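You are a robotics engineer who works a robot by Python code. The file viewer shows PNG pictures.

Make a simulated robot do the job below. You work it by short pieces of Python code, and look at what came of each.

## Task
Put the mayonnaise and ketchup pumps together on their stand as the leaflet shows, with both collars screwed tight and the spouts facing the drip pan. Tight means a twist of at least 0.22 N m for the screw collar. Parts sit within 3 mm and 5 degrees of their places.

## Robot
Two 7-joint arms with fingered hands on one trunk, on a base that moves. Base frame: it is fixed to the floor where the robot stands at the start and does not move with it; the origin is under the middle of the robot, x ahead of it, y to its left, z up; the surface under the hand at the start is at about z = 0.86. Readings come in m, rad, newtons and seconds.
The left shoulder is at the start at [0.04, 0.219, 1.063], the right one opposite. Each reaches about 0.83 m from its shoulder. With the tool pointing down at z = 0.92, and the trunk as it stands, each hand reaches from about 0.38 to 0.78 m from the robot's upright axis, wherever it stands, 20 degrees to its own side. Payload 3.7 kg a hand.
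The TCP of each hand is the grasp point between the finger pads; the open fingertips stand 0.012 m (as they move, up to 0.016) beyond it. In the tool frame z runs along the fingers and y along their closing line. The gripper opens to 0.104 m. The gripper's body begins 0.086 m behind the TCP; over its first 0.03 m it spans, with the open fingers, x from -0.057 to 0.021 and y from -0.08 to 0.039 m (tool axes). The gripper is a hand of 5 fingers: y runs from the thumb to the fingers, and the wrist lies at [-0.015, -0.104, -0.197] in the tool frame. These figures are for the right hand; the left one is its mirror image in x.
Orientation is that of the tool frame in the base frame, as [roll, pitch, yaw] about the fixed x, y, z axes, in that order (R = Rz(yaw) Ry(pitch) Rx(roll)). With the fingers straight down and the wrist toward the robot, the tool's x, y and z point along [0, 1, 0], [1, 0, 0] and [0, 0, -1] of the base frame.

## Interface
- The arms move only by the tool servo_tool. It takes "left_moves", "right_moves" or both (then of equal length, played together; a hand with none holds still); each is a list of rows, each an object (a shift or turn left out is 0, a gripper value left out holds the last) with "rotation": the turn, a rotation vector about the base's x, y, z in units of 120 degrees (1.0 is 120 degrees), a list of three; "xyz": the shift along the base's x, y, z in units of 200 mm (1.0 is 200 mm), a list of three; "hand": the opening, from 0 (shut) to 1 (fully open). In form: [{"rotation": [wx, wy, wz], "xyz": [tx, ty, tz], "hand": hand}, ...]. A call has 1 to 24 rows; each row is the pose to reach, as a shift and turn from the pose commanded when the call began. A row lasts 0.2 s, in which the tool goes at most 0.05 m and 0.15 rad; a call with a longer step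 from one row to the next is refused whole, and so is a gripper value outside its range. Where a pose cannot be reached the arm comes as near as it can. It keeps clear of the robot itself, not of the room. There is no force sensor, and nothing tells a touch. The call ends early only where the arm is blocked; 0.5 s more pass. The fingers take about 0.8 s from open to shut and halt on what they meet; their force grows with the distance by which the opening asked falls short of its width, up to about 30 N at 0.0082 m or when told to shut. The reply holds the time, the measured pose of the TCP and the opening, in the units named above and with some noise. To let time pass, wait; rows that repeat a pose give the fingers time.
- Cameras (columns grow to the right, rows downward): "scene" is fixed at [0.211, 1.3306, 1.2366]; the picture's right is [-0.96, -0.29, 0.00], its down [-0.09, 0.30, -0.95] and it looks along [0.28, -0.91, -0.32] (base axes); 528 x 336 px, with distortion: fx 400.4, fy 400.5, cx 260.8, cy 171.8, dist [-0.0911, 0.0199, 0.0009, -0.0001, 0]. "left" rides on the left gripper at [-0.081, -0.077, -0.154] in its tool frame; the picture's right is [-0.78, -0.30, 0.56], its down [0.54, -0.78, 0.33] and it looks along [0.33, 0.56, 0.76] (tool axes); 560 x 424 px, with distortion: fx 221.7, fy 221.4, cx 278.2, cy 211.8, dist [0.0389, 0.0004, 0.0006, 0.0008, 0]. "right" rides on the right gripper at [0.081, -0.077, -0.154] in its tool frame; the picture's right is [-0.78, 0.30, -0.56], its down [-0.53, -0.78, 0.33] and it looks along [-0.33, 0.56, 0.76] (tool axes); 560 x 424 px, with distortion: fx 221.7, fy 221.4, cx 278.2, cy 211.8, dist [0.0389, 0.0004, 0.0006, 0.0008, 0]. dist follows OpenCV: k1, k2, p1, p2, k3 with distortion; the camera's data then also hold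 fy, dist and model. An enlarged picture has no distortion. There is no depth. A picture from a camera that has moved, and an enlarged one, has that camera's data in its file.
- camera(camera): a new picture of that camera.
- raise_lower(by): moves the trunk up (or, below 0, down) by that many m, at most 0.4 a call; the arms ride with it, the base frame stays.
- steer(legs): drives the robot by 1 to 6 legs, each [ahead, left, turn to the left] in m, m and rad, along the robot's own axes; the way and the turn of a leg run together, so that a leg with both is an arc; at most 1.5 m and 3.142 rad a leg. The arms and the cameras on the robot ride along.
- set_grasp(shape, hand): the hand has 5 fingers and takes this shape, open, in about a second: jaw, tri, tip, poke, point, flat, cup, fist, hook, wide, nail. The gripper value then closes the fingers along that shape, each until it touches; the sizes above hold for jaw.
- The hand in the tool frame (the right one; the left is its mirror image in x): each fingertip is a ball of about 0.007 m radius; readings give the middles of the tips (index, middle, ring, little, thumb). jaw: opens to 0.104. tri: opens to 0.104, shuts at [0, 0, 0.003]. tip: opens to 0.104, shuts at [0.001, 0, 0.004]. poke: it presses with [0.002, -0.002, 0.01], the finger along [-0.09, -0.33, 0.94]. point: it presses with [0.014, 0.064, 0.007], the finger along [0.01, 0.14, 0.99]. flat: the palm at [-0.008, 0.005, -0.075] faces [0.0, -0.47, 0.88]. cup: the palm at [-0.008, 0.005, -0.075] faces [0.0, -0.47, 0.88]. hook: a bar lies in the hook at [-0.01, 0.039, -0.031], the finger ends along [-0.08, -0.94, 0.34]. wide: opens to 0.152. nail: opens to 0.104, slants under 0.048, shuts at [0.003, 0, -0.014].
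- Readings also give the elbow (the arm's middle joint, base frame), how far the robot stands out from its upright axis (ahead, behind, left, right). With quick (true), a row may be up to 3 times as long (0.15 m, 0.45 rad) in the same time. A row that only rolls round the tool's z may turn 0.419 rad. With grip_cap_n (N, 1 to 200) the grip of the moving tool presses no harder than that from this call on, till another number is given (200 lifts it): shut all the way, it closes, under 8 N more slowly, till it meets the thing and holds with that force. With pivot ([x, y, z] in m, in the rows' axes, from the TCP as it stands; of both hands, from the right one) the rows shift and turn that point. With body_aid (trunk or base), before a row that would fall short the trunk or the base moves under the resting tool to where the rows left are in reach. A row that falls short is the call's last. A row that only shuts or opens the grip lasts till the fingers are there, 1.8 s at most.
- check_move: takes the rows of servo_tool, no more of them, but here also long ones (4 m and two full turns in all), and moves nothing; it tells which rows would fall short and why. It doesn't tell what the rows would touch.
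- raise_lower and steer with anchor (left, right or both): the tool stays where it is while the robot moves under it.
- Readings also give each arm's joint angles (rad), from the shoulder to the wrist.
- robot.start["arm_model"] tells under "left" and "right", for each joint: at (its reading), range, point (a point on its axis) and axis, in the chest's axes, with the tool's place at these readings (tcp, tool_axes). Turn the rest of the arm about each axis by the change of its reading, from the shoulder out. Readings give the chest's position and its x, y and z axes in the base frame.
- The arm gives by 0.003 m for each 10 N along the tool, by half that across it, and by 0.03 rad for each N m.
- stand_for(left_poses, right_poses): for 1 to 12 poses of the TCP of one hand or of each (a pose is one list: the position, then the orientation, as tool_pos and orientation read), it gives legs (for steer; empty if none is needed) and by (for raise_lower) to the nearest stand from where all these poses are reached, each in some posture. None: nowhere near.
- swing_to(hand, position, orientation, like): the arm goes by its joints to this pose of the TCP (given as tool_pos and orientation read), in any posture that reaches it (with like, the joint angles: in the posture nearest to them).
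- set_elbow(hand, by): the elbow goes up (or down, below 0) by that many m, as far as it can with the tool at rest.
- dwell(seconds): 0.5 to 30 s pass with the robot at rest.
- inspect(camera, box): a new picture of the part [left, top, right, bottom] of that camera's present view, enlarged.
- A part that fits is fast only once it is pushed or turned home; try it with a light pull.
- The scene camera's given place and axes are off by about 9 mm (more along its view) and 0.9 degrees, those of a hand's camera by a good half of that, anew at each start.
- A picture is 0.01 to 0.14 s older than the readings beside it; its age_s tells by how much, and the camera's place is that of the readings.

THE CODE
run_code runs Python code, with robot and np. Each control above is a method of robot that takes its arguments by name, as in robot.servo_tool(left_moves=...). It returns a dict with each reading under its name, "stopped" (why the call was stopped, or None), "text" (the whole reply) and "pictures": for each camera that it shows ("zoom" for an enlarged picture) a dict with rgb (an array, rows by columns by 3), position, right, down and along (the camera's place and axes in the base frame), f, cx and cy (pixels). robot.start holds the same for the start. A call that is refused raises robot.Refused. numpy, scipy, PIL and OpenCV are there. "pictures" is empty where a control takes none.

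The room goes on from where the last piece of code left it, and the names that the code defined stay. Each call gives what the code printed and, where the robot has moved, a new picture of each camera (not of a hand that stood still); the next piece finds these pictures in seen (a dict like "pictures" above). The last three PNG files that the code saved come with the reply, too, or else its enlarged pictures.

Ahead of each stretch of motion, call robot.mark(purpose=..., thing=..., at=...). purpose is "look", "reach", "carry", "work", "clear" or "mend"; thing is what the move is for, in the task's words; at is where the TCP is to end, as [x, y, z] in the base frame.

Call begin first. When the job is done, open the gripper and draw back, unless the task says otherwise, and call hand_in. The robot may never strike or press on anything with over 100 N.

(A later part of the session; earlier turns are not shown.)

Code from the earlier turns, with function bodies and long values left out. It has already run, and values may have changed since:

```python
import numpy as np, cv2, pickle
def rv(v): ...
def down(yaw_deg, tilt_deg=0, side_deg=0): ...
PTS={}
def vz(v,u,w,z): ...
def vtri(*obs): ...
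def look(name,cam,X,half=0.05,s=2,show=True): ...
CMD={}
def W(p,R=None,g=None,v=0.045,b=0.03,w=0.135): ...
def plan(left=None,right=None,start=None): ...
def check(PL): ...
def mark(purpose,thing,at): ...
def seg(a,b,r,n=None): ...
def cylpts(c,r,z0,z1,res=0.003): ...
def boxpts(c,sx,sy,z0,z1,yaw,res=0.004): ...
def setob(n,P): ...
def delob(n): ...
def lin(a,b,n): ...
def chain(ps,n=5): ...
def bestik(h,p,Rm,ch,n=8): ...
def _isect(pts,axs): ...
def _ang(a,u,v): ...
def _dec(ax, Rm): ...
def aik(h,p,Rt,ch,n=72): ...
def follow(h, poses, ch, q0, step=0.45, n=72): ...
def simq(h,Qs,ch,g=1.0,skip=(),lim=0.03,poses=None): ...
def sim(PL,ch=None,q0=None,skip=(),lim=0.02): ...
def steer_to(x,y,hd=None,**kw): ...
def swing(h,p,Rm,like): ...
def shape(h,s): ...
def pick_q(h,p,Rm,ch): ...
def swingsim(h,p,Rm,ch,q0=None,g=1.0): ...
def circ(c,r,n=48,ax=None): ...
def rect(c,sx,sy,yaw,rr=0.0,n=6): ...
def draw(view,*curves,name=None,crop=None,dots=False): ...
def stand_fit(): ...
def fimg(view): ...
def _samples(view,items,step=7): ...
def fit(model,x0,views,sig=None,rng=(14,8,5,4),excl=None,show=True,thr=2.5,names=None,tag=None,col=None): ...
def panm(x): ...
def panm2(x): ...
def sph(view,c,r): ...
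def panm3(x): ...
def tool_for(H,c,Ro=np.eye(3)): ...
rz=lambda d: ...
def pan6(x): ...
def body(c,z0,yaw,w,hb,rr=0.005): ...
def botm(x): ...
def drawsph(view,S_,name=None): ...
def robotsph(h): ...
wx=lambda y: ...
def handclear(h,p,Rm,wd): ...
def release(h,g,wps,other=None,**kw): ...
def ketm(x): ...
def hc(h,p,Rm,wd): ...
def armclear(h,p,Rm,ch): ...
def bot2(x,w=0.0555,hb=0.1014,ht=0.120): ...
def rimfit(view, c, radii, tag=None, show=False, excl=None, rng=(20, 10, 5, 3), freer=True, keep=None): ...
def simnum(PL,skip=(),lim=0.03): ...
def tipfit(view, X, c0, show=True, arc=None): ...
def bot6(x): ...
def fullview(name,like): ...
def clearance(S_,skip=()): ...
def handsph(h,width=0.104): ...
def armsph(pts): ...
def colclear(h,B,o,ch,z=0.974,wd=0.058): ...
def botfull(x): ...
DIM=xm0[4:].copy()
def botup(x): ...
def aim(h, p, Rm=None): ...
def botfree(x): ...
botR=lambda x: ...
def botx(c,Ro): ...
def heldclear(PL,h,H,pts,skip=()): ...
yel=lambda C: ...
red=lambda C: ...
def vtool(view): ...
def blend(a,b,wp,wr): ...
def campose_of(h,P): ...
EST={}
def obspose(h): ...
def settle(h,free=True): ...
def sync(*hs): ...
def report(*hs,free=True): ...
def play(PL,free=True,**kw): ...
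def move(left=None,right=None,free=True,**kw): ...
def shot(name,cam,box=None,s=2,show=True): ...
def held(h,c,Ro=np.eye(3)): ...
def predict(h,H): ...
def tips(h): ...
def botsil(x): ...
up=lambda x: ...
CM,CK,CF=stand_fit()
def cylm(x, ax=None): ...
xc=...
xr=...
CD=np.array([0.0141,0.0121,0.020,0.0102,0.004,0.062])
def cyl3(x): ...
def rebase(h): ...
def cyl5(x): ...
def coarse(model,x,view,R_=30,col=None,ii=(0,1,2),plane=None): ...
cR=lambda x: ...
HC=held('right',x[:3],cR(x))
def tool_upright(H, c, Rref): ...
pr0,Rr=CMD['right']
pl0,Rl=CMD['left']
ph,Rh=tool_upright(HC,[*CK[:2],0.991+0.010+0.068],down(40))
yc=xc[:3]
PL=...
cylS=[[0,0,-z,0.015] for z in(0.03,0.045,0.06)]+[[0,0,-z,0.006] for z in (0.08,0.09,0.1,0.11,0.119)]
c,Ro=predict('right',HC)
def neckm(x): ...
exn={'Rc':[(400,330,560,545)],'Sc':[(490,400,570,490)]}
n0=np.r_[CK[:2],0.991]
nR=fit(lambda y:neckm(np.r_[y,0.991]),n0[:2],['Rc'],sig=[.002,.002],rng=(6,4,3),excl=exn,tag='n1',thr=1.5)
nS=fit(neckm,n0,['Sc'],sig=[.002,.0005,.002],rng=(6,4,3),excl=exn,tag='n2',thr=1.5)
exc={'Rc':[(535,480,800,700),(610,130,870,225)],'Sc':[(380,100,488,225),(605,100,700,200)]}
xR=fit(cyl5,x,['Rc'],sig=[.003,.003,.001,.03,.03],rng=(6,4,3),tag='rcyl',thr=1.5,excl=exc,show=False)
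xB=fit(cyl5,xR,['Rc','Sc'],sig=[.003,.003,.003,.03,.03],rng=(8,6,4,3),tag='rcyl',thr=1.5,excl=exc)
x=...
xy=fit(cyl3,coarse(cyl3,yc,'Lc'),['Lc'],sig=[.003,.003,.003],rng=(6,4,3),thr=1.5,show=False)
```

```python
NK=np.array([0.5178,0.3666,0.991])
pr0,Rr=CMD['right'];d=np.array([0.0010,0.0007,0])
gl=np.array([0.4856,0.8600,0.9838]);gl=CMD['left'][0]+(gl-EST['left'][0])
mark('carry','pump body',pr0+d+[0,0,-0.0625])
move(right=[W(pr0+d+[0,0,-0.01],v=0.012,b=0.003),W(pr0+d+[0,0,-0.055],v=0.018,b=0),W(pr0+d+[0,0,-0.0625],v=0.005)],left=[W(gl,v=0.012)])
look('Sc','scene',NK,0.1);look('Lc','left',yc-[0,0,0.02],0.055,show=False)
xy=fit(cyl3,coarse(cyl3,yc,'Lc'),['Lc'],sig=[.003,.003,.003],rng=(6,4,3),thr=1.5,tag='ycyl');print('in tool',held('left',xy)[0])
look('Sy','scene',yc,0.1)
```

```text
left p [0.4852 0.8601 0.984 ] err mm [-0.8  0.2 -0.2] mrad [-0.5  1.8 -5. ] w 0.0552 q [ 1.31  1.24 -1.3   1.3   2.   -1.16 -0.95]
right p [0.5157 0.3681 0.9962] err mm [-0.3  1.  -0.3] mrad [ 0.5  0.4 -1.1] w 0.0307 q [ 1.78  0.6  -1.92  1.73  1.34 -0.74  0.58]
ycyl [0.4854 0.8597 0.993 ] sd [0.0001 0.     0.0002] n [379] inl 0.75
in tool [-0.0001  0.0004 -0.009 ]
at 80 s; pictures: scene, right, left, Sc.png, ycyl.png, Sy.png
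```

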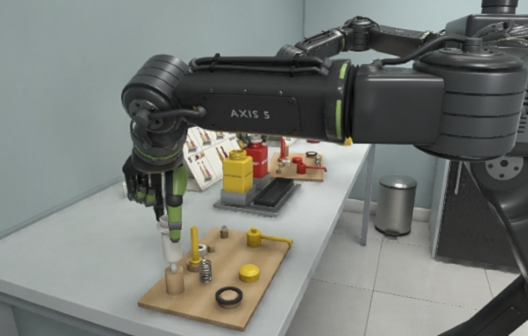

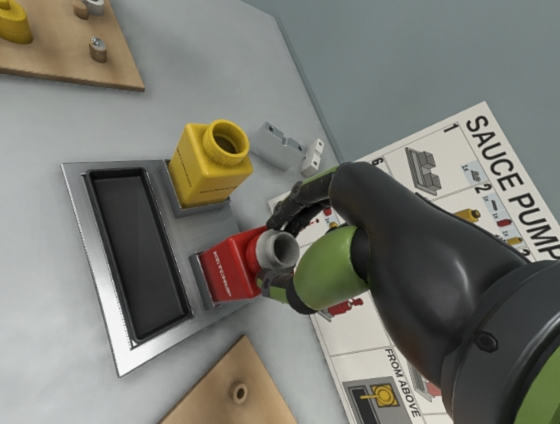

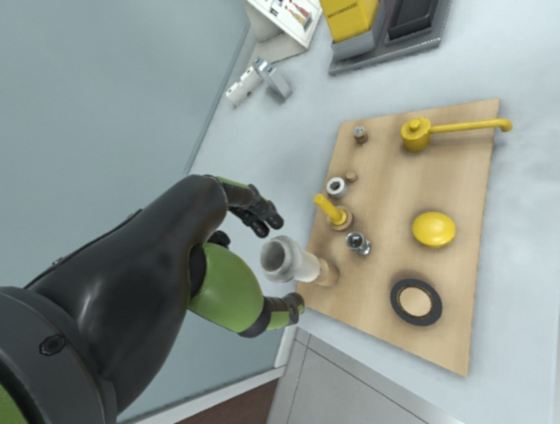

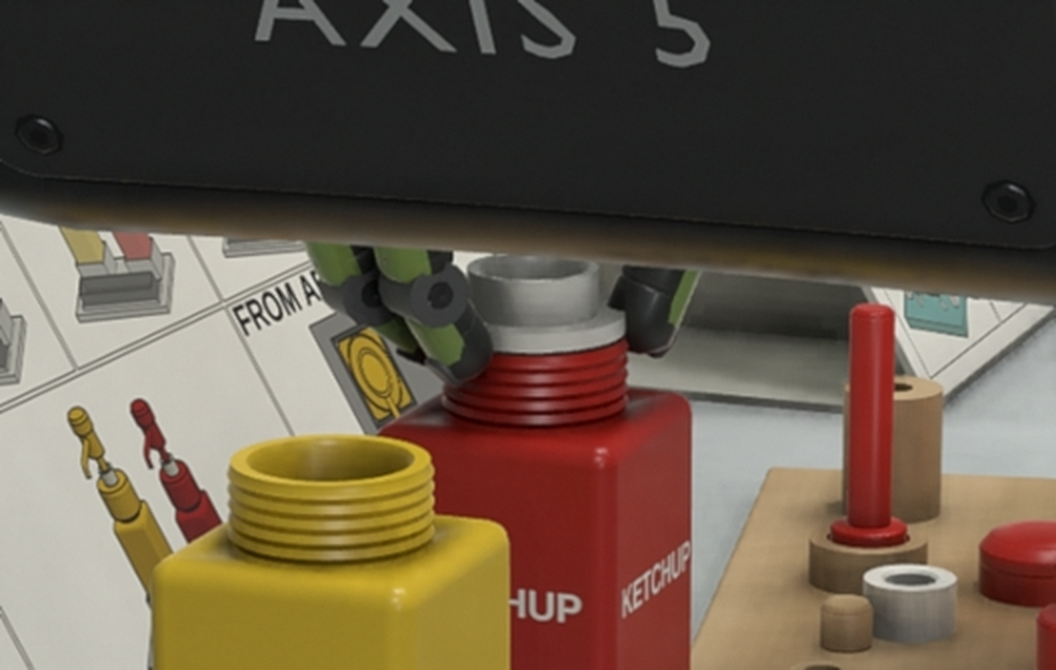

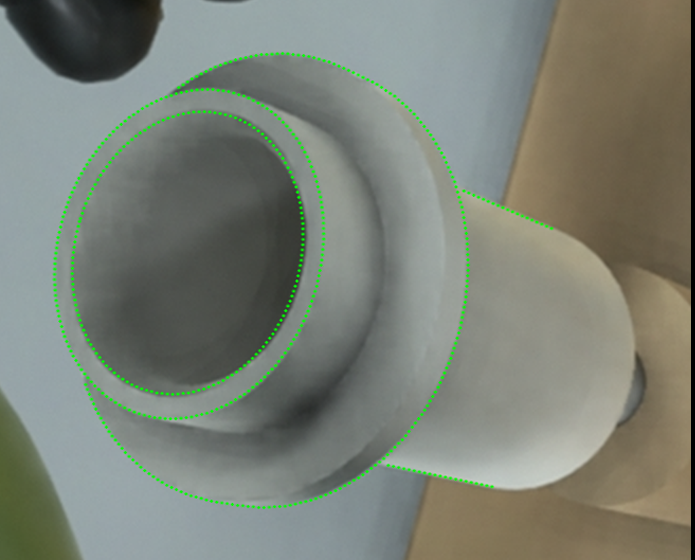

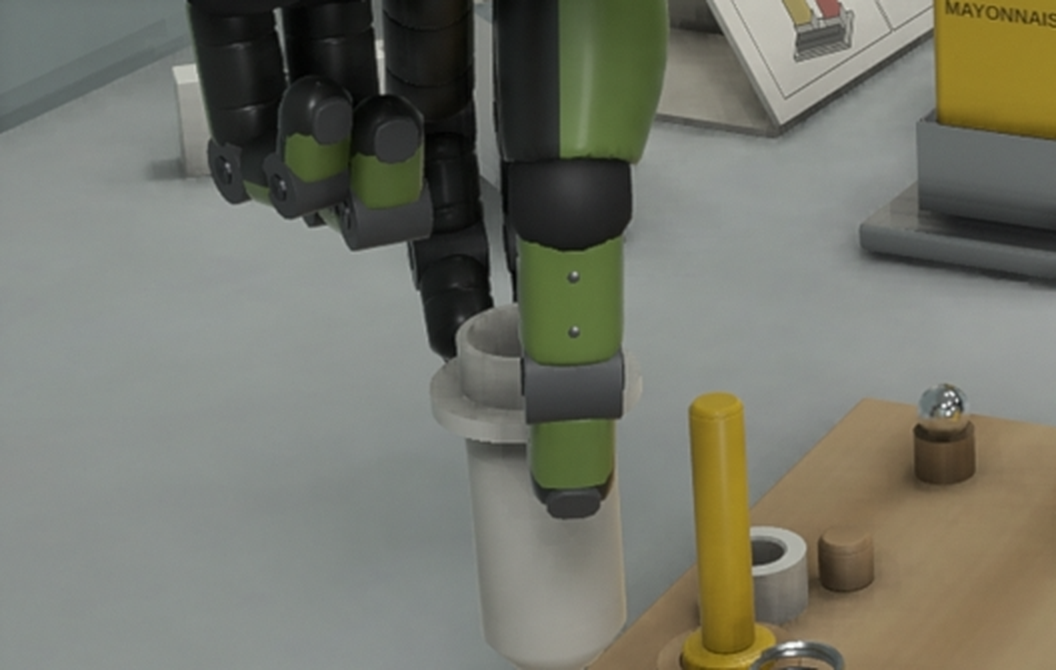

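```python
pr0,Rr=CMD['right'];pl0,Rl=CMD['left']
mark('reach','pump body',pl0)
play({'left':[(pl0,Rl,0.48),(pl0,Rl,0.0)],'right':[(pr0+[0,0,-0.001],Rr,0.0),(pr0+[0,0,-0.001],Rr,0.52)]},grip_cap_n=12)
look('Lc','left',yc-[0,0,0.02],0.055,show=False)
xl=fit(cyl5,coarse(cyl5,np.r_[xy,0,0],'Lc'),['Lc'],sig=[.003,.003,.001,.03,.03],rng=(6,4,3),tag='ycyl',thr=1.5,show=False);HCl=held('left',xl[:3],cR(xl));print('in tool',HCl[0],np.degrees(xl[3:]))
ZB=0.8693
def solid(c,prof): return np.vstack([circ([c[0],c[1],c[2]+dz],r,40) for dz,r in prof])
def capm(x): return [('hull',solid([x[0],x[1],ZB],[(0,x[2]),(x[3],x[2]),(x[3]+0.45*x[4],x[2]*0.86),(x[3]+0.8*x[4],x[2]*0.55),(x[3]+x[4],0.002)]))]
c0=vtri(('rbS',499,420),('rbR',672,413),('R18b',512,603))[0];c1=vtri(('ybS2',512,370),('L2a',743,592),('R18c',448,295))[0];print(c0,c1)
xcr=fit(capm,[c0[0],c0[1],0.017,0.012,0.005],['rbS','rbR','R18b','L3c'],sig=[.003,.003,.002,.003,.003],rng=(14,8,4),col=red,tag='rcap',thr=5)
xcy=fit(capm,[c1[0],c1[1],*xcr[2:]],['ybS2','L2a','R18c'],sig=[.003,.003,.002,.003,.003],rng=(14,8,4),col=yel,tag='ycap',thr=5)
def ballm(view): return lambda x:[('curve',sph(v,x[:3],x[3]),{'views':[v]}) for v in view]
vs=['rbR','L3c','R18b','R2c'];xbr=fit(ballm(vs),np.r_[PTS['rball'],0.007],vs,sig=[.002,.002,.002,.001],rng=(6,4,3),tag='rball')
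vs=['ybS1','L2a','R18c'];xby=fit(ballm(vs),np.r_[PTS['yball'],0.007],vs,sig=[.002,.002,.002,.001],rng=(6,4,3),show=False)
```

```text
left p [0.4851 0.8599 0.9841] err mm [-0.6 -0.2  0.3] mrad [-0.3  1.4 -4. ] w 0.0307 q [ 1.31  1.24 -1.3   1.3   1.99 -1.16 -0.95]
right p [0.5157 0.3683 0.9944] err mm [-0.1  0.8 -1.7] mrad [ 0.9 -0.7 -0.3] w 0.0547 q [ 1.78  0.6  -1.92  1.73  1.34 -0.73  0.59]
ycyl [ 0.4823  0.8598  0.9935  0.0028 -0.0336] sd [0.0001 0.     0.0002 0.001  0.0011] n [413] inl 0.78
in tool [-0.0023 -0.0018 -0.0094] [ 0.1626 -1.9263]
[0.4547 0.1235 0.8818] [0.3894 0.7904 0.8823]
rcap [0.4555 0.1227 0.0165 0.0135 0.0049] sd [0.0001 0.0001 0.0001 0.0004 0.0007] n [30, 51, 61, 47] inl 0.78
ycap [0.3897 0.7905 0.0166 0.0132 0.0046] sd [0.0001 0.0001 0.0001 0.0003 0.0008] n [61, 52, 47] inl 0.76
rball [0.3803 0.176  0.877  0.0062] sd [0.0001 0.0002 0.0003 0.0001] n [22, 23, 25, 22] inl 0.58
fit [0.4817 0.6704 0.8878 0.0067] sd [0.0002 0.0002 0.0003 0.0001] n [20, 20, 17] inl 0.70
at 83 s; pictures: scene, right, left, rcap.png, ycap.png, rball.png
```

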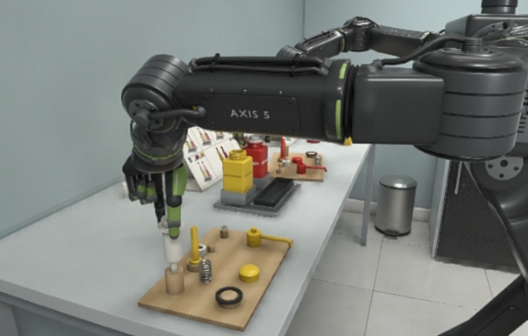

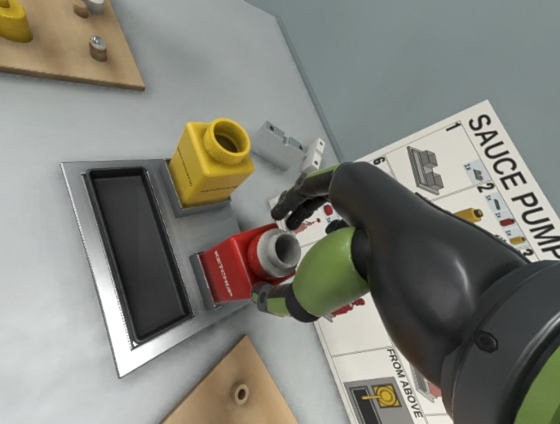

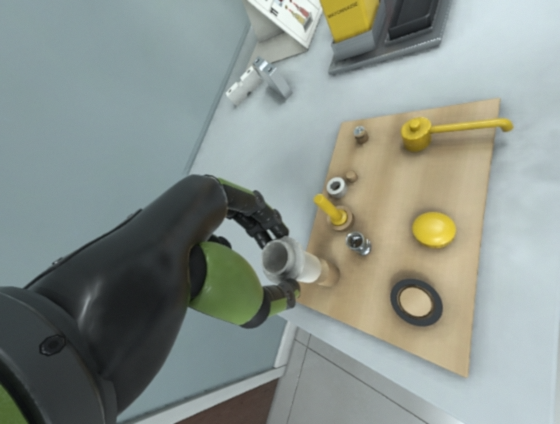

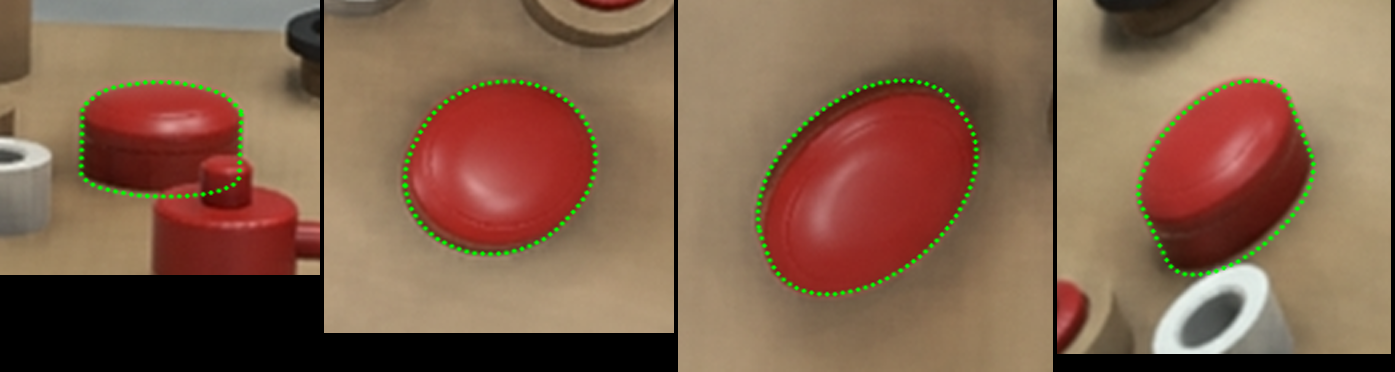

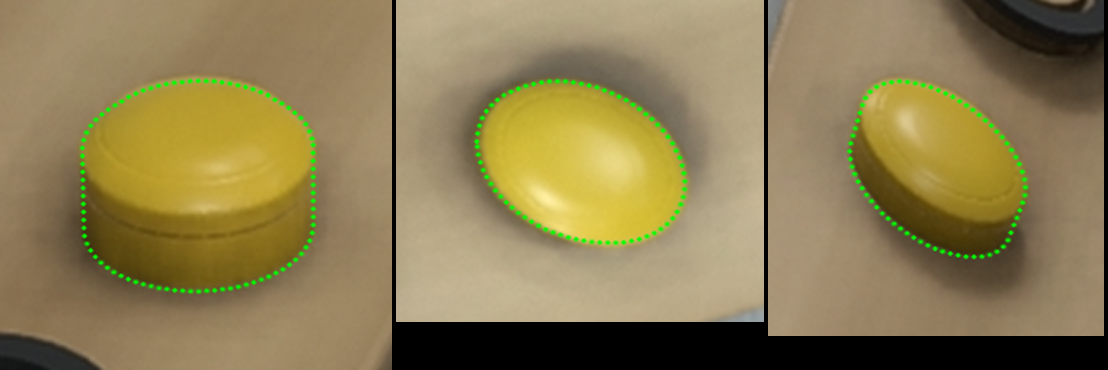

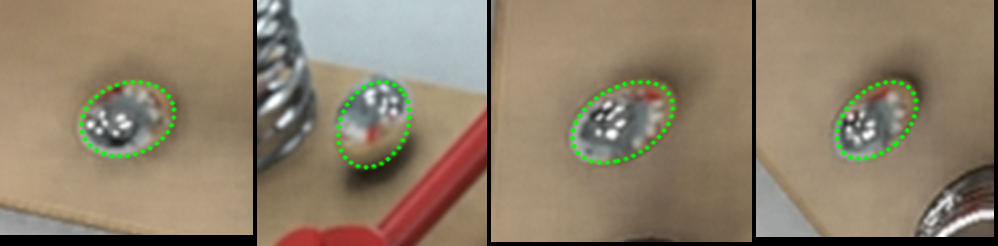

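```python
ZB=0.870
def headpts(c,hd):
    d=np.array([np.cos(np.radians(hd)),np.sin(np.radians(hd)),0]);c=np.r_[c[:2],0]
    return np.vstack([cylpts(c,0.014,0.87,0.897),cylpts(c,0.005,0.897,0.904)]+[cylpts(c+d*t,0.004,0.887,0.895) for t in np.arange(0.015,0.082,0.004)])
setob('rhead',headpts(PTS['rpeg'],-172));setob('yhead',headpts(PTS['ypeg'],177))
setob('rspr',cylpts(PTS['rspr'],0.0103,0.87,0.903));setob('yspr',cylpts(PTS['yspr'],0.0103,0.87,0.903))
setob('rcap',cylpts(xcr,0.0166,0.87,0.888));setob('ycap',cylpts(xcy,0.0166,0.87,0.888))
setob('rsp',cylpts(PTS['rsp'],0.012,0.87,0.884));setob('ysp',cylpts(PTS['ysp'],0.012,0.87,0.884))
setob('rwp',cylpts(PTS['rwp'],0.0065,0.87,0.882));setob('ywp',cylpts(PTS['ywp'],0.0065,0.87,0.882))
setob('rrod',np.vstack([cylpts(PTS['rrod'],0.006,0.87,0.944),cylpts(PTS['rrod'],0.015,0.87,0.882)]));setob('yrod',np.vstack([cylpts(PTS['yrod'],0.006,0.87,0.944),cylpts(PTS['yrod'],0.015,0.87,0.882)]))
setob('rgas',cylpts(PTS['rgas'],0.0205,0.87,0.883));setob('ygas',cylpts(PTS['ygas'],0.0205,0.87,0.883));setob('rbh',cylpts(PTS['rhole'],0.008,0.87,0.882))
delob('ycyl');setob('yhold',cylpts(yc[:2],0.013,0.87,0.91));setob('kcyl',np.vstack([cylpts(NK,0.02,0.99,0.995),cylpts(NK,0.014,0.99,1.0052)]))
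look('Rn','right',[*CM[:2],0.985],0.05,show=False)
NM=np.r_[fit(lambda y:neckm(np.r_[y,0.991]),coarse(lambda y:neckm(np.r_[y,0.991]),CM[:2],'Rn',plane=0.991),['Rn'],sig=[.002,.002],rng=(6,4,3),tag='n1',thr=1.5),0.991]
print(fit(neckm,np.r_[CM[:2],0.991],['Sc'],sig=[.002,.0005,.002],rng=(6,4,3),show=False,thr=1.5))
pr0,Rr=CMD['right'];pl0,Rl=CMD['left'];axl=cR(xl)[:,2]
ph,Rh=tool_upright(HCl,[0.5240,0.4780,0.991+0.010+0.068],down(-40))
br=np.array([0.3797,0.1757,0.877])
PL=plan(left=[W(pl0+axl*0.05,v=0.015,b=0.01),W(pl0+[0,-0.02,0.148],v=0.035,b=0.05),W(ph+[0,0,0.075],Rh,v=0.04,b=0.025),W(ph,v=0.02)],
        right=[W(pr0+[0,0,0.05],v=0.025,b=0.03),W(br+[0.03,0.06,0.14],down(32),0.4,b=0.06),W(br+[0,0,0.07],down(25),0.33,b=0.02),W(br+[0,0,0.04],v=0.02)])
sim(PL);check(PL);heldclear({'left':PL['left'][:-3]},'left',HCl,cylS,skip=('yhold',))
PL2={'right':PL['right']+[(br+[0,0,0.007],down(25),0.33),(br+[0,0,0.007],down(25),0.1)]};sim(PL2)
```

```text
n1 [0.5238 0.4786] sd [0. 0.] n [320] inl 0.66
fit [0.5235 0.4778 0.9911] sd [0.0002 0.0005 0.0001] n [108] inl 0.84
[0.5235 0.4778 0.9911]
left 20 rows margin 0.70 q [ 1.75  0.56 -1.68  1.61  1.51 -0.96  0.41] {}
right 20 rows margin 0.23 q [ 1.75  1.33 -2.16  2.26  0.85 -0.71  0.81] {('hand', 'kbot'): (0.011, 0), ('hand', 'kneck'): (0.006, 0), ('hand', 'rspr'): (0.018, 19), ('hand', 'kcyl'): (0.006, 0)}
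  arm-arm 0.280 at 19
20 rows: every row is in reach
left held {'mbot': (0.022, 16), 'mneck': (0.004, 16)}
right 22 rows margin 0.23 q [ 1.46  1.32 -1.95  2.21  0.74 -0.69  0.84] {('hand', 'kbot'): (0.011, 0), ('hand', 'kneck'): (0.006, 0), ('hand', 'rhead'): (0.009, 20), ('hand', 'rspr'): (0.011, 21), ('hand', 'kcyl'): (0.006, 0)}
  arm-arm 0.328 at 16
at 83 s; pictures: scene, n1.png
```

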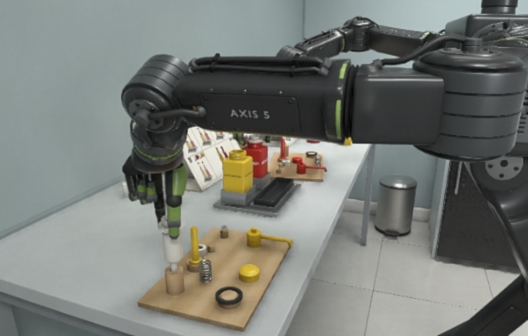

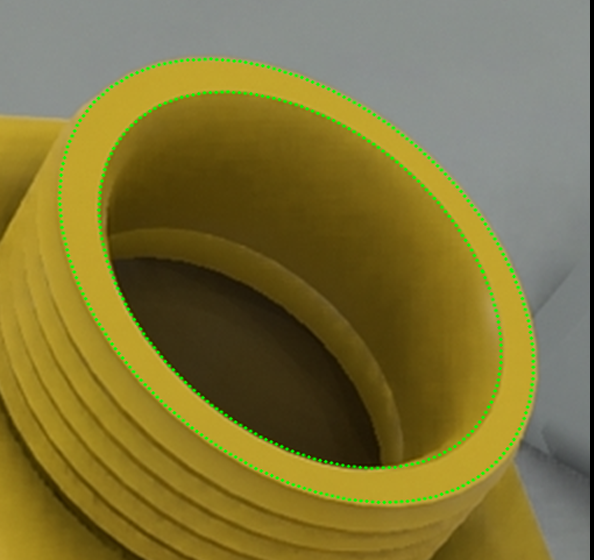

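```python
NM=np.array([0.5237,0.4783,0.991])
mark('carry','pump body',ph-[0,0,0.064])
play(PL)
c,Ro=predict('left',HCl)
look('Lc','left',c-[0,0,0.045],0.075);look('Sc','scene',c-[0,0,0.05],0.1);look('Rb','right',br,0.05)
```

```text
left p [0.5268 0.4785 1.0601] err mm [ 0.7 -0.1  1.4] mrad [-0.7 -3.2 -0.7] w 0.0299 q [ 1.6   0.56 -1.45  1.6   1.4  -1.1   0.38]
right p [0.3798 0.1757 0.9174] err mm [0.1 0.  0.8] mrad [1.9 1.3 2.4] w 0.035 q [ 1.69  1.34 -2.08  2.26  0.87 -0.72  0.79]
at 88 s; pictures: scene, right, left, Lc.png, Sc.png, Rb.png
```

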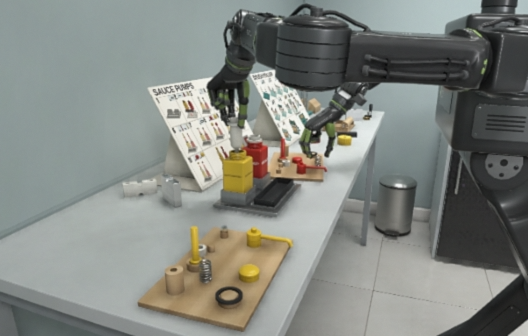

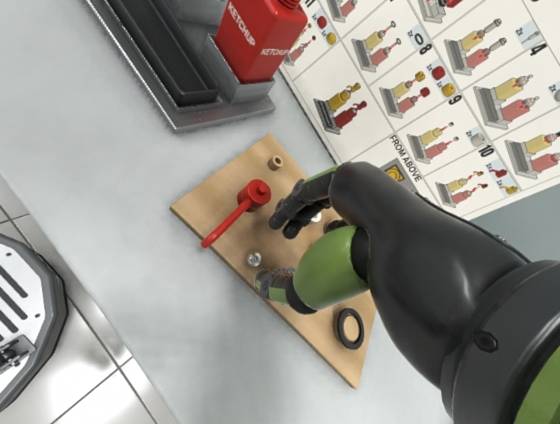

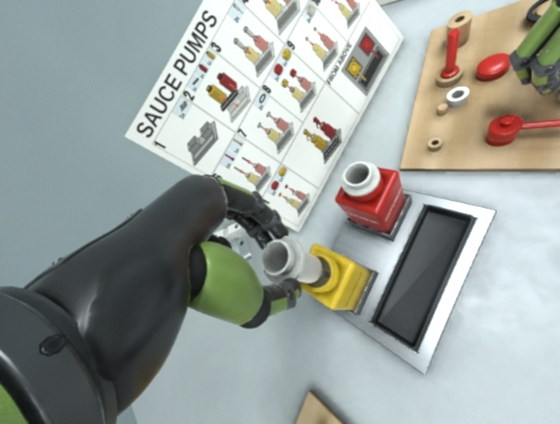

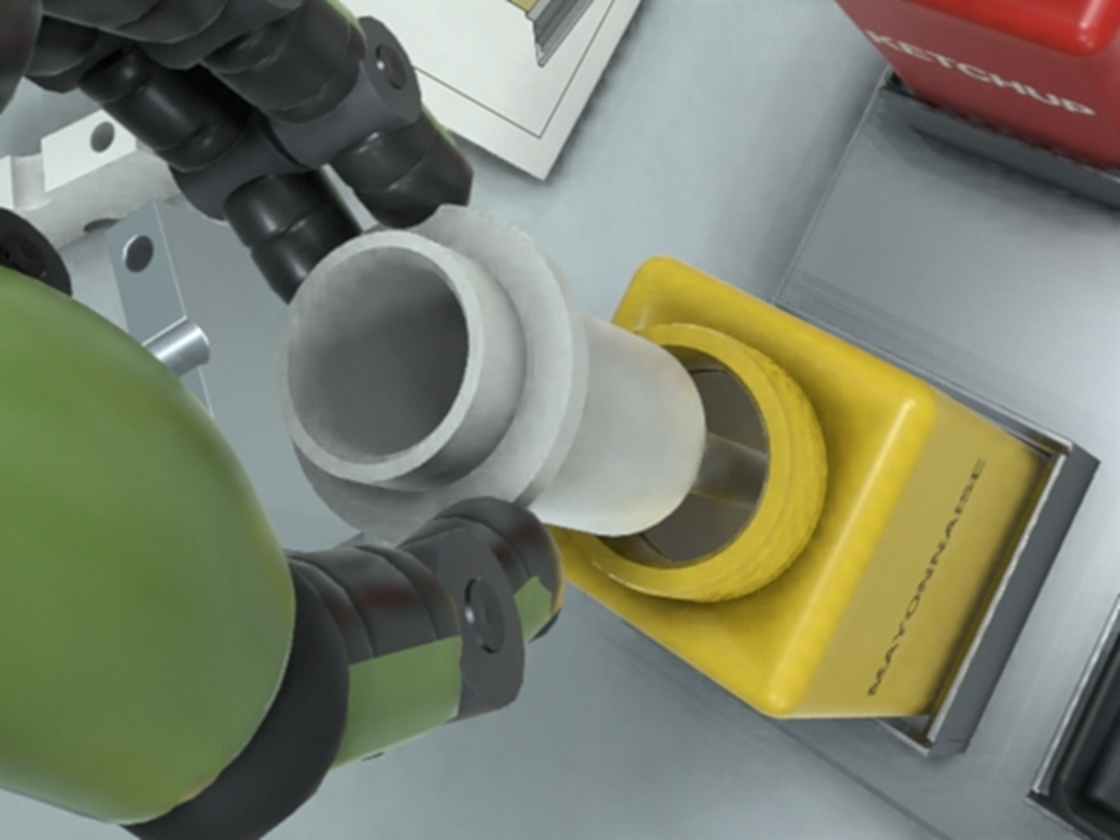

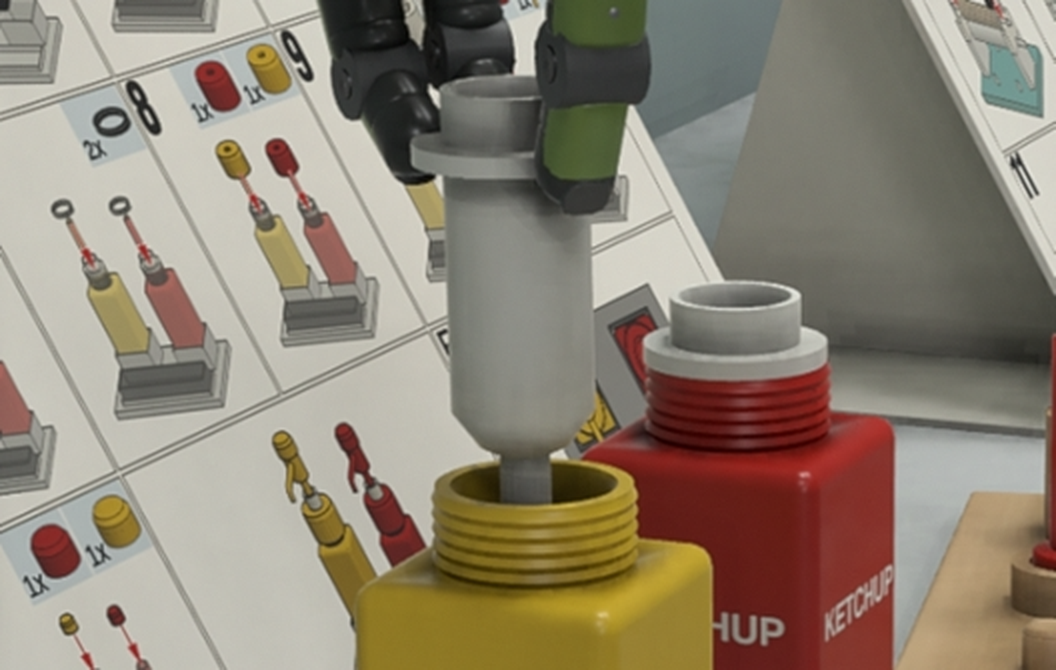

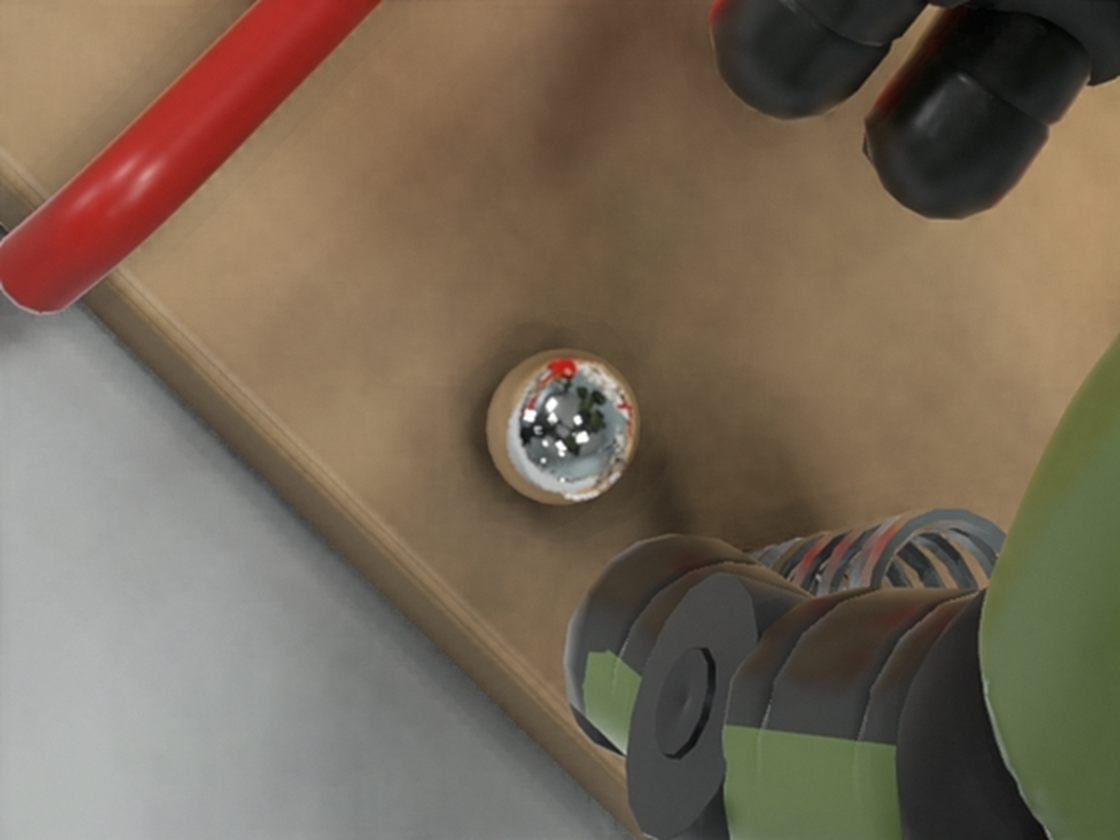

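```python
nL=fit(lambda y:neckm(np.r_[y,0.991]),NM[:2],['Lc'],sig=[.002,.002],rng=(6,4,3),excl={'Lc':[(560,320,710,540)]},show=False,thr=1.5)
exc={'Lc':[(330,495,570,700),(220,100,440,235),(220,200,300,310)],'Sc':[(535,0,655,220),(330,0,435,135)]}
x=coarse(cyl5,np.r_[c,0,0.02],'Lc')
xR=fit(cyl5,x,['Lc'],sig=[.003,.003,.001,.03,.03],rng=(12,8,4,3),thr=1.5,excl=exc,show=False)
xB=fit(cyl5,xR,['Lc','Sc'],sig=[.003,.003,.003,.03,.03],rng=(10,6,4,3),tag='ycyl',thr=1.5,excl=exc)
for x in (xR,xB): print('bottom',(x[:3]+cR(x)@[0,0,-0.064]-np.r_[nL,0.991])*1000,np.degrees(x[3:]))
look('Lk','left',NK+[0,0,0.005],0.05,show=False)
def cyltop(x): return cylm(np.r_[x[:3],CD])[:3]
xkc=fit(cyltop,coarse(cyltop,NK+[0,0,0.0142],'Lk'),['Lk','Sc'],sig=[.003,.003,.003],rng=(6,4,3),tag='kcyl',thr=1.5)
xb=fit(ballm(['Rb']),np.r_[vz('Rb',563,427,0.877),0.007],['Rb'],sig=[.003,.003,.0001,.001],rng=(6,4,3),show=False,thr=1)
```

```text
fit [0.5227 0.4786] sd [0.0001 0.0001] n [69] inl 0.59
fit [0.5238 0.4776 1.0701 0.0042 0.0068] sd [0.0002 0.     0.0002 0.0014 0.0015] n [271] inl 0.84
ycyl [0.5242 0.4777 1.0694 0.0022 0.0085] sd [0.0001 0.     0.0001 0.0014 0.0013] n [269, 110] inl 0.75
bottom [ 0.6814 -0.7277 15.066 ] [0.238  0.3922]
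bottom [ 0.9742 -0.7631 14.3931] [0.1281 0.4878]
kcyl [0.516  0.3672 1.0057] sd [0.     0.     0.0001] n [408, 106] inl 0.71
fit [0.3801 0.1755 0.877  0.0069] sd [0.0001 0.     0.0001 0.    ] n [69] inl 0.96
at 88 s; pictures: ycyl.png, kcyl.png
```

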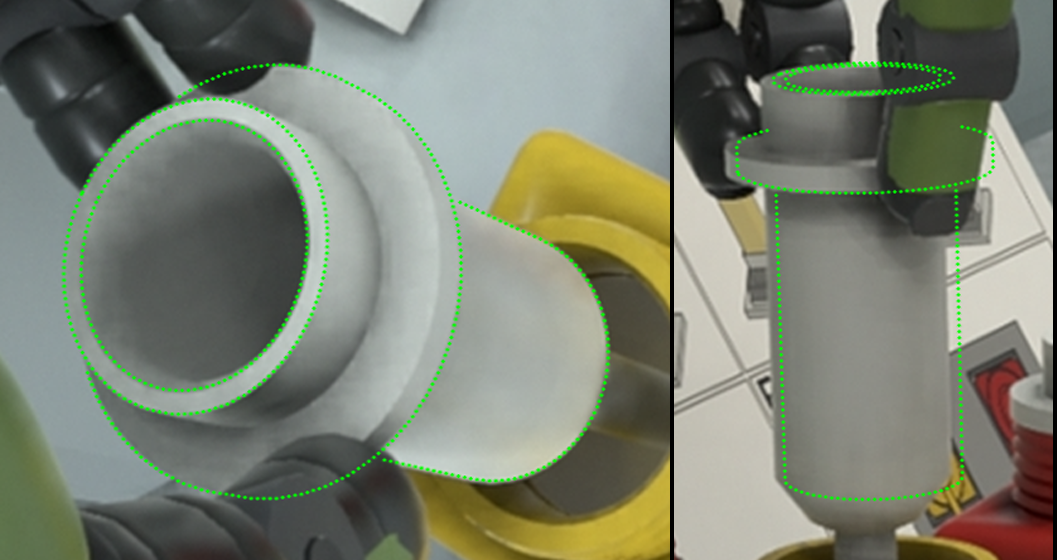

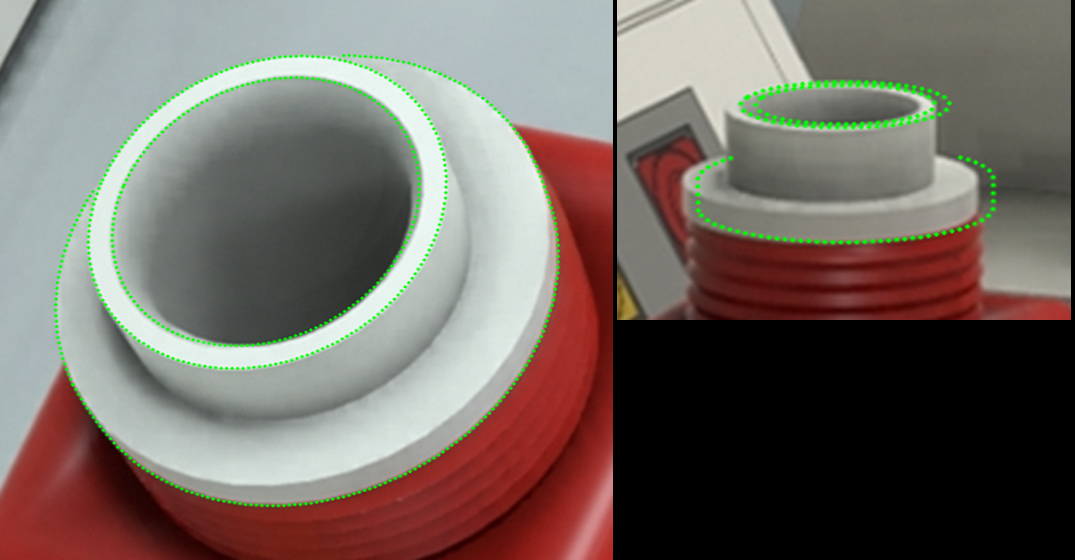

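```python
def botvis(x,z=0.991):
    M=botfull(np.r_[x[0],x[1],z,x[2],DIM]);k=M[0][2]['keep']
    return [('hull',M[0][1],{'keep':lambda v,X,u,n:X[2]>0.912 and k(v,X,u,n)})]+M[1:]
exb={'Lc':[(540,300,710,585)],'Sc':[(450,400,600,510)]}
res={}
for v in ('Lc','Sc'):
    b=fit(botvis,np.r_[NM[:2],np.radians(-2)],[v],sig=[.003,.003 if v!='Sc' else .0005,.03],rng=(12,8,5,3),excl=exb,tag='b'+v,thr=1.5)
    x=coarse(cyl5,xB,v);x=fit(cyl5,x,[v],sig=[.003,.003 if v!='Sc' else .0005,.0005,.005 if v=='Sc' else .03,.03],rng=(8,5,3),thr=1.5,excl=exc,show=False)
    print(v,'bottom',(x[:3]+cR(x)@[0,0,-0.064]-np.r_[b[:2],0.991])*1000,'top',(x[:2]-b[:2])*1000,np.degrees(x[3:]))
```

```text
bLc [ 0.5215  0.4783 -0.0541] sd [0.0001 0.     0.0031] n [211] inl 0.80
fit [0.524  0.4777 1.0699 0.0036 0.0074] sd [0.0001 0.     0.0002 0.0014 0.0015] n [270] inl 0.82
Lc bottom [ 1.9872 -0.4358 14.8611] top [ 2.4624 -0.6667] [0.2067 0.4254]
bSc [ 0.5236  0.4779 -0.0582] sd [0.0001 0.0003 0.008 ] n [63] inl 0.79
fit [0.5262 0.4783 1.0693 0.0017 0.0163] sd [0.0002 0.0005 0.0001 0.0035 0.0037] n [159] inl 0.81
Sc bottom [ 1.5538  0.5058 14.3535] top [2.5972 0.396 ] [0.0984 0.9341]
at 88 s; pictures: bLc.png, bSc.png
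```

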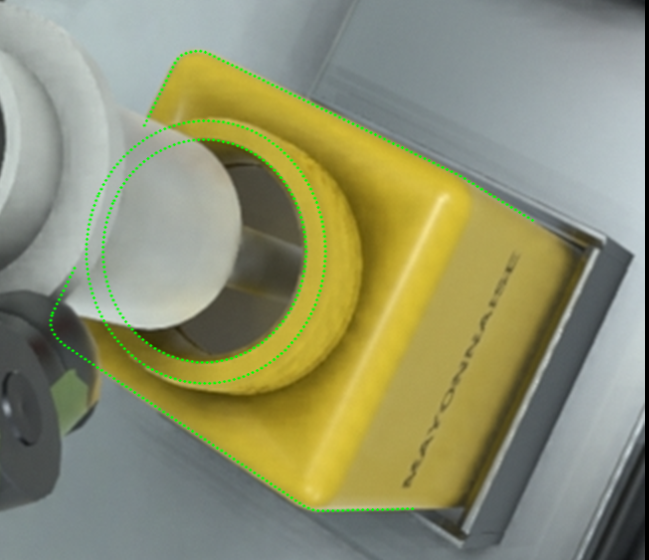

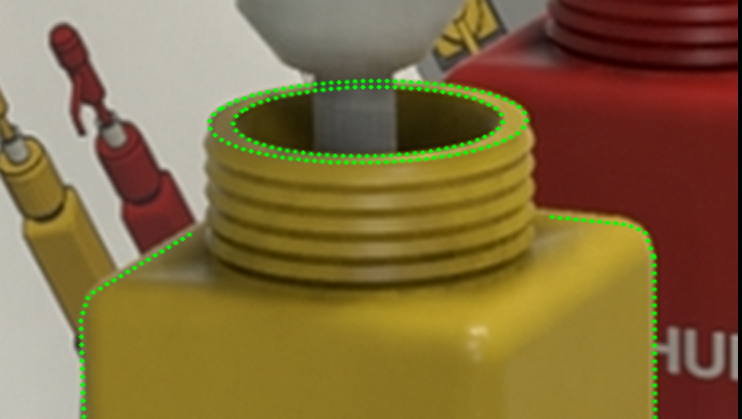

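```python
pl0,Rl=CMD['left'];d=np.array([-0.0024,0.0005,0]);R1=rv([0,-0.009,0])@Rl
Rb=CMD['right'][1];gb=np.r_[xb[:2],0.8832]-Rb@[0,0.0013,0];gb=CMD['right'][0]+(gb-EST['right'][0])
mark('carry','pump body',pl0+d+[0,0,-0.063])
move(left=[W(pl0+d+[0,0,-0.01],R1,v=0.012,b=0.003),W(pl0+d+[0,0,-0.055],v=0.018,b=0),W(pl0+d+[0,0,-0.0632],v=0.005)],right=[W(gb,g=0.28,v=0.012)])
look('Sc','scene',NM,0.1);look('Rb','right',br,0.04);look('Sb','scene',br+[0,0,0.01],0.06)
```

```text
left p [0.5235 0.4786 1.0017] err mm [-0.7 -0.4  5.1] mrad [-1.6 -9.1 -1.2] w 0.0319 q [ 1.51  0.58 -1.52  1.64  1.29 -0.99  0.43]
right p [0.3789 0.1749 0.8834] err mm [ 0.2 -0.1  0.9] mrad [1.3 0.9 3.2] w 0.0305 q [ 1.63  1.3  -2.14  2.21  0.72 -0.65  0.89]
at 89 s; pictures: scene, right, left, Sc.png, Rb.png, Sb.png
```

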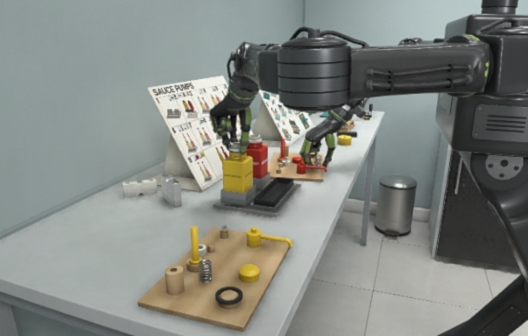

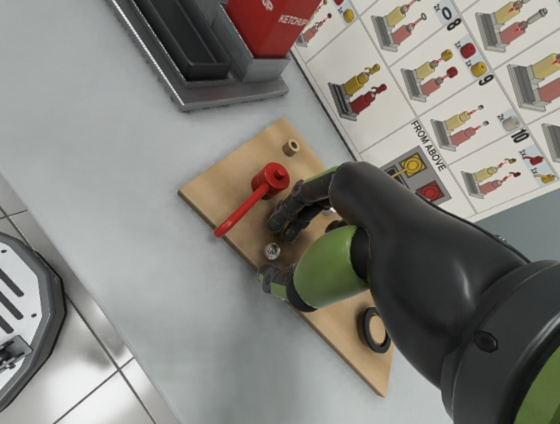

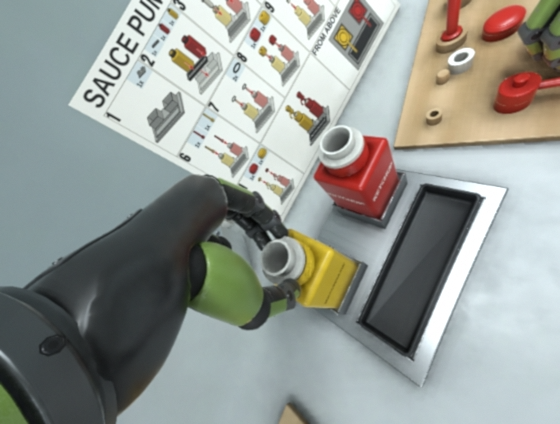

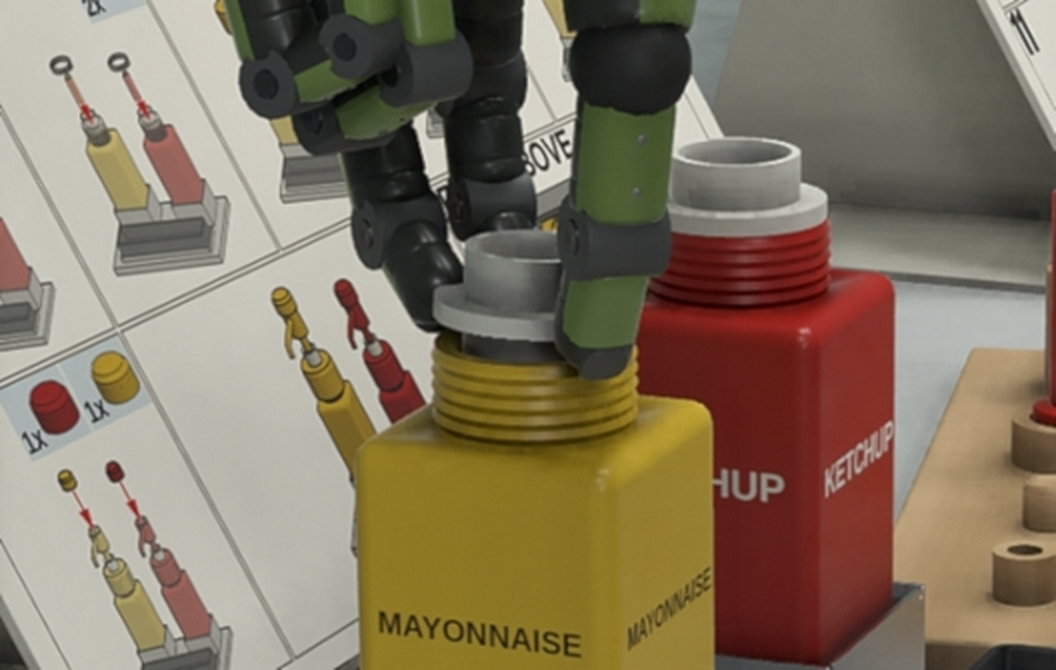

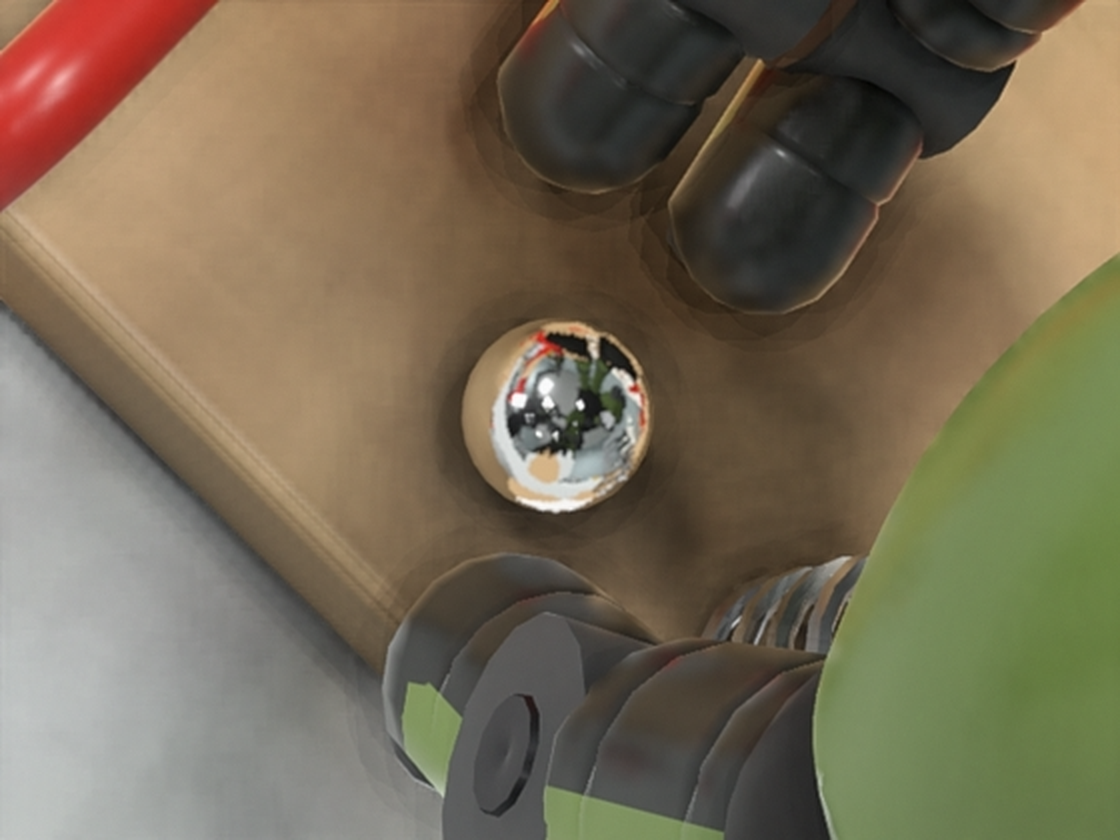

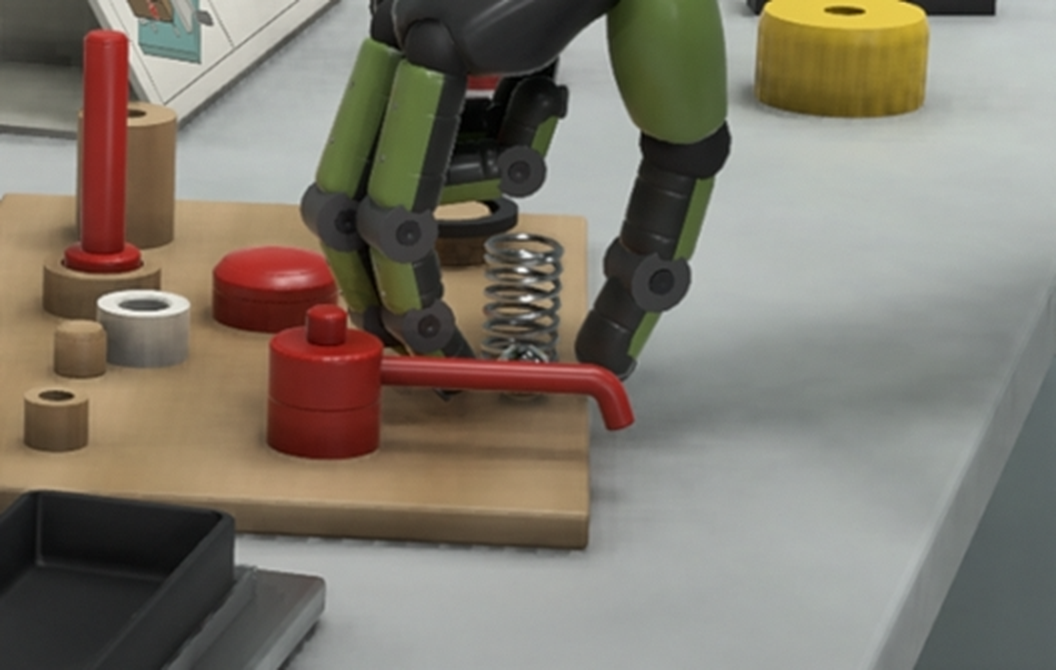

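```python
xb=fit(ballm(['Rb']),np.r_[vz('Rb',557,417,0.877),0.0069],['Rb'],sig=[.003,.003,.003,.00003],rng=(6,4,3),show=False,thr=1)
print(held('right',xb[:3])[0],held('right',vz('Rb',557,417,0.877))[0],tips('right')[[0,1,4]])
pl0,Rl=CMD['left'];pr0,Rr=CMD['right']
mark('reach','ball',pr0)
play({'left':[(pl0+[0,0,0.0045],Rl,0.0),(pl0+[0,0,0.0045],Rl,0.52)],'right':[(pr0+[0,0,-0.0005],Rr,0.25),(pr0+[0,0,-0.0005],Rr,0.0)]},grip_cap_n=6)
look('Rb','right',br,0.04);look('Sc','scene',NM,0.1);print(tips('right')[[0,1,4]])
```

```text
fit [0.3808 0.1756 0.8743 0.0069] sd [0.0005 0.0002 0.0008 0.    ] n [86] inl 0.67
right tips tool [[0.0076, 0.0216, 0.0044], [-0.0083, 0.0209, 0.0039], [-0.0012, -0.0211, 0.0021]]
[-0.0003  0.002   0.0091] [0.0008 0.0007 0.0064] [[0.3952 0.191  0.879 ]
 [0.4014 0.1763 0.8795]
 [0.3603 0.1649 0.8813]]
left p [0.5241 0.4792 1.0014] err mm [-0.3  0.4  0.9] mrad [ 2.7 -0.4 -0.3] w 0.0537 q [ 1.51  0.58 -1.52  1.64  1.29 -1.    0.43]
right p [0.3792 0.1747 0.8831] err mm [ 0.8 -0.7  1.1] mrad [0.8 0.5 2.1] w 0.0035 q [ 1.63  1.3  -2.14  2.21  0.72 -0.65  0.89]
right tips tool [[0.0101, 0.0087, 0.0041], [-0.0079, 0.0078, 0.0048], [0.0002, -0.0122, 0.0032]]
[[0.3828 0.1875 0.879 ]
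 [0.3897 0.1708 0.8783]
 [0.3681 0.1697 0.8799]]
at 91 s; pictures: scene, right, left, Rb.png, Sc.png
```

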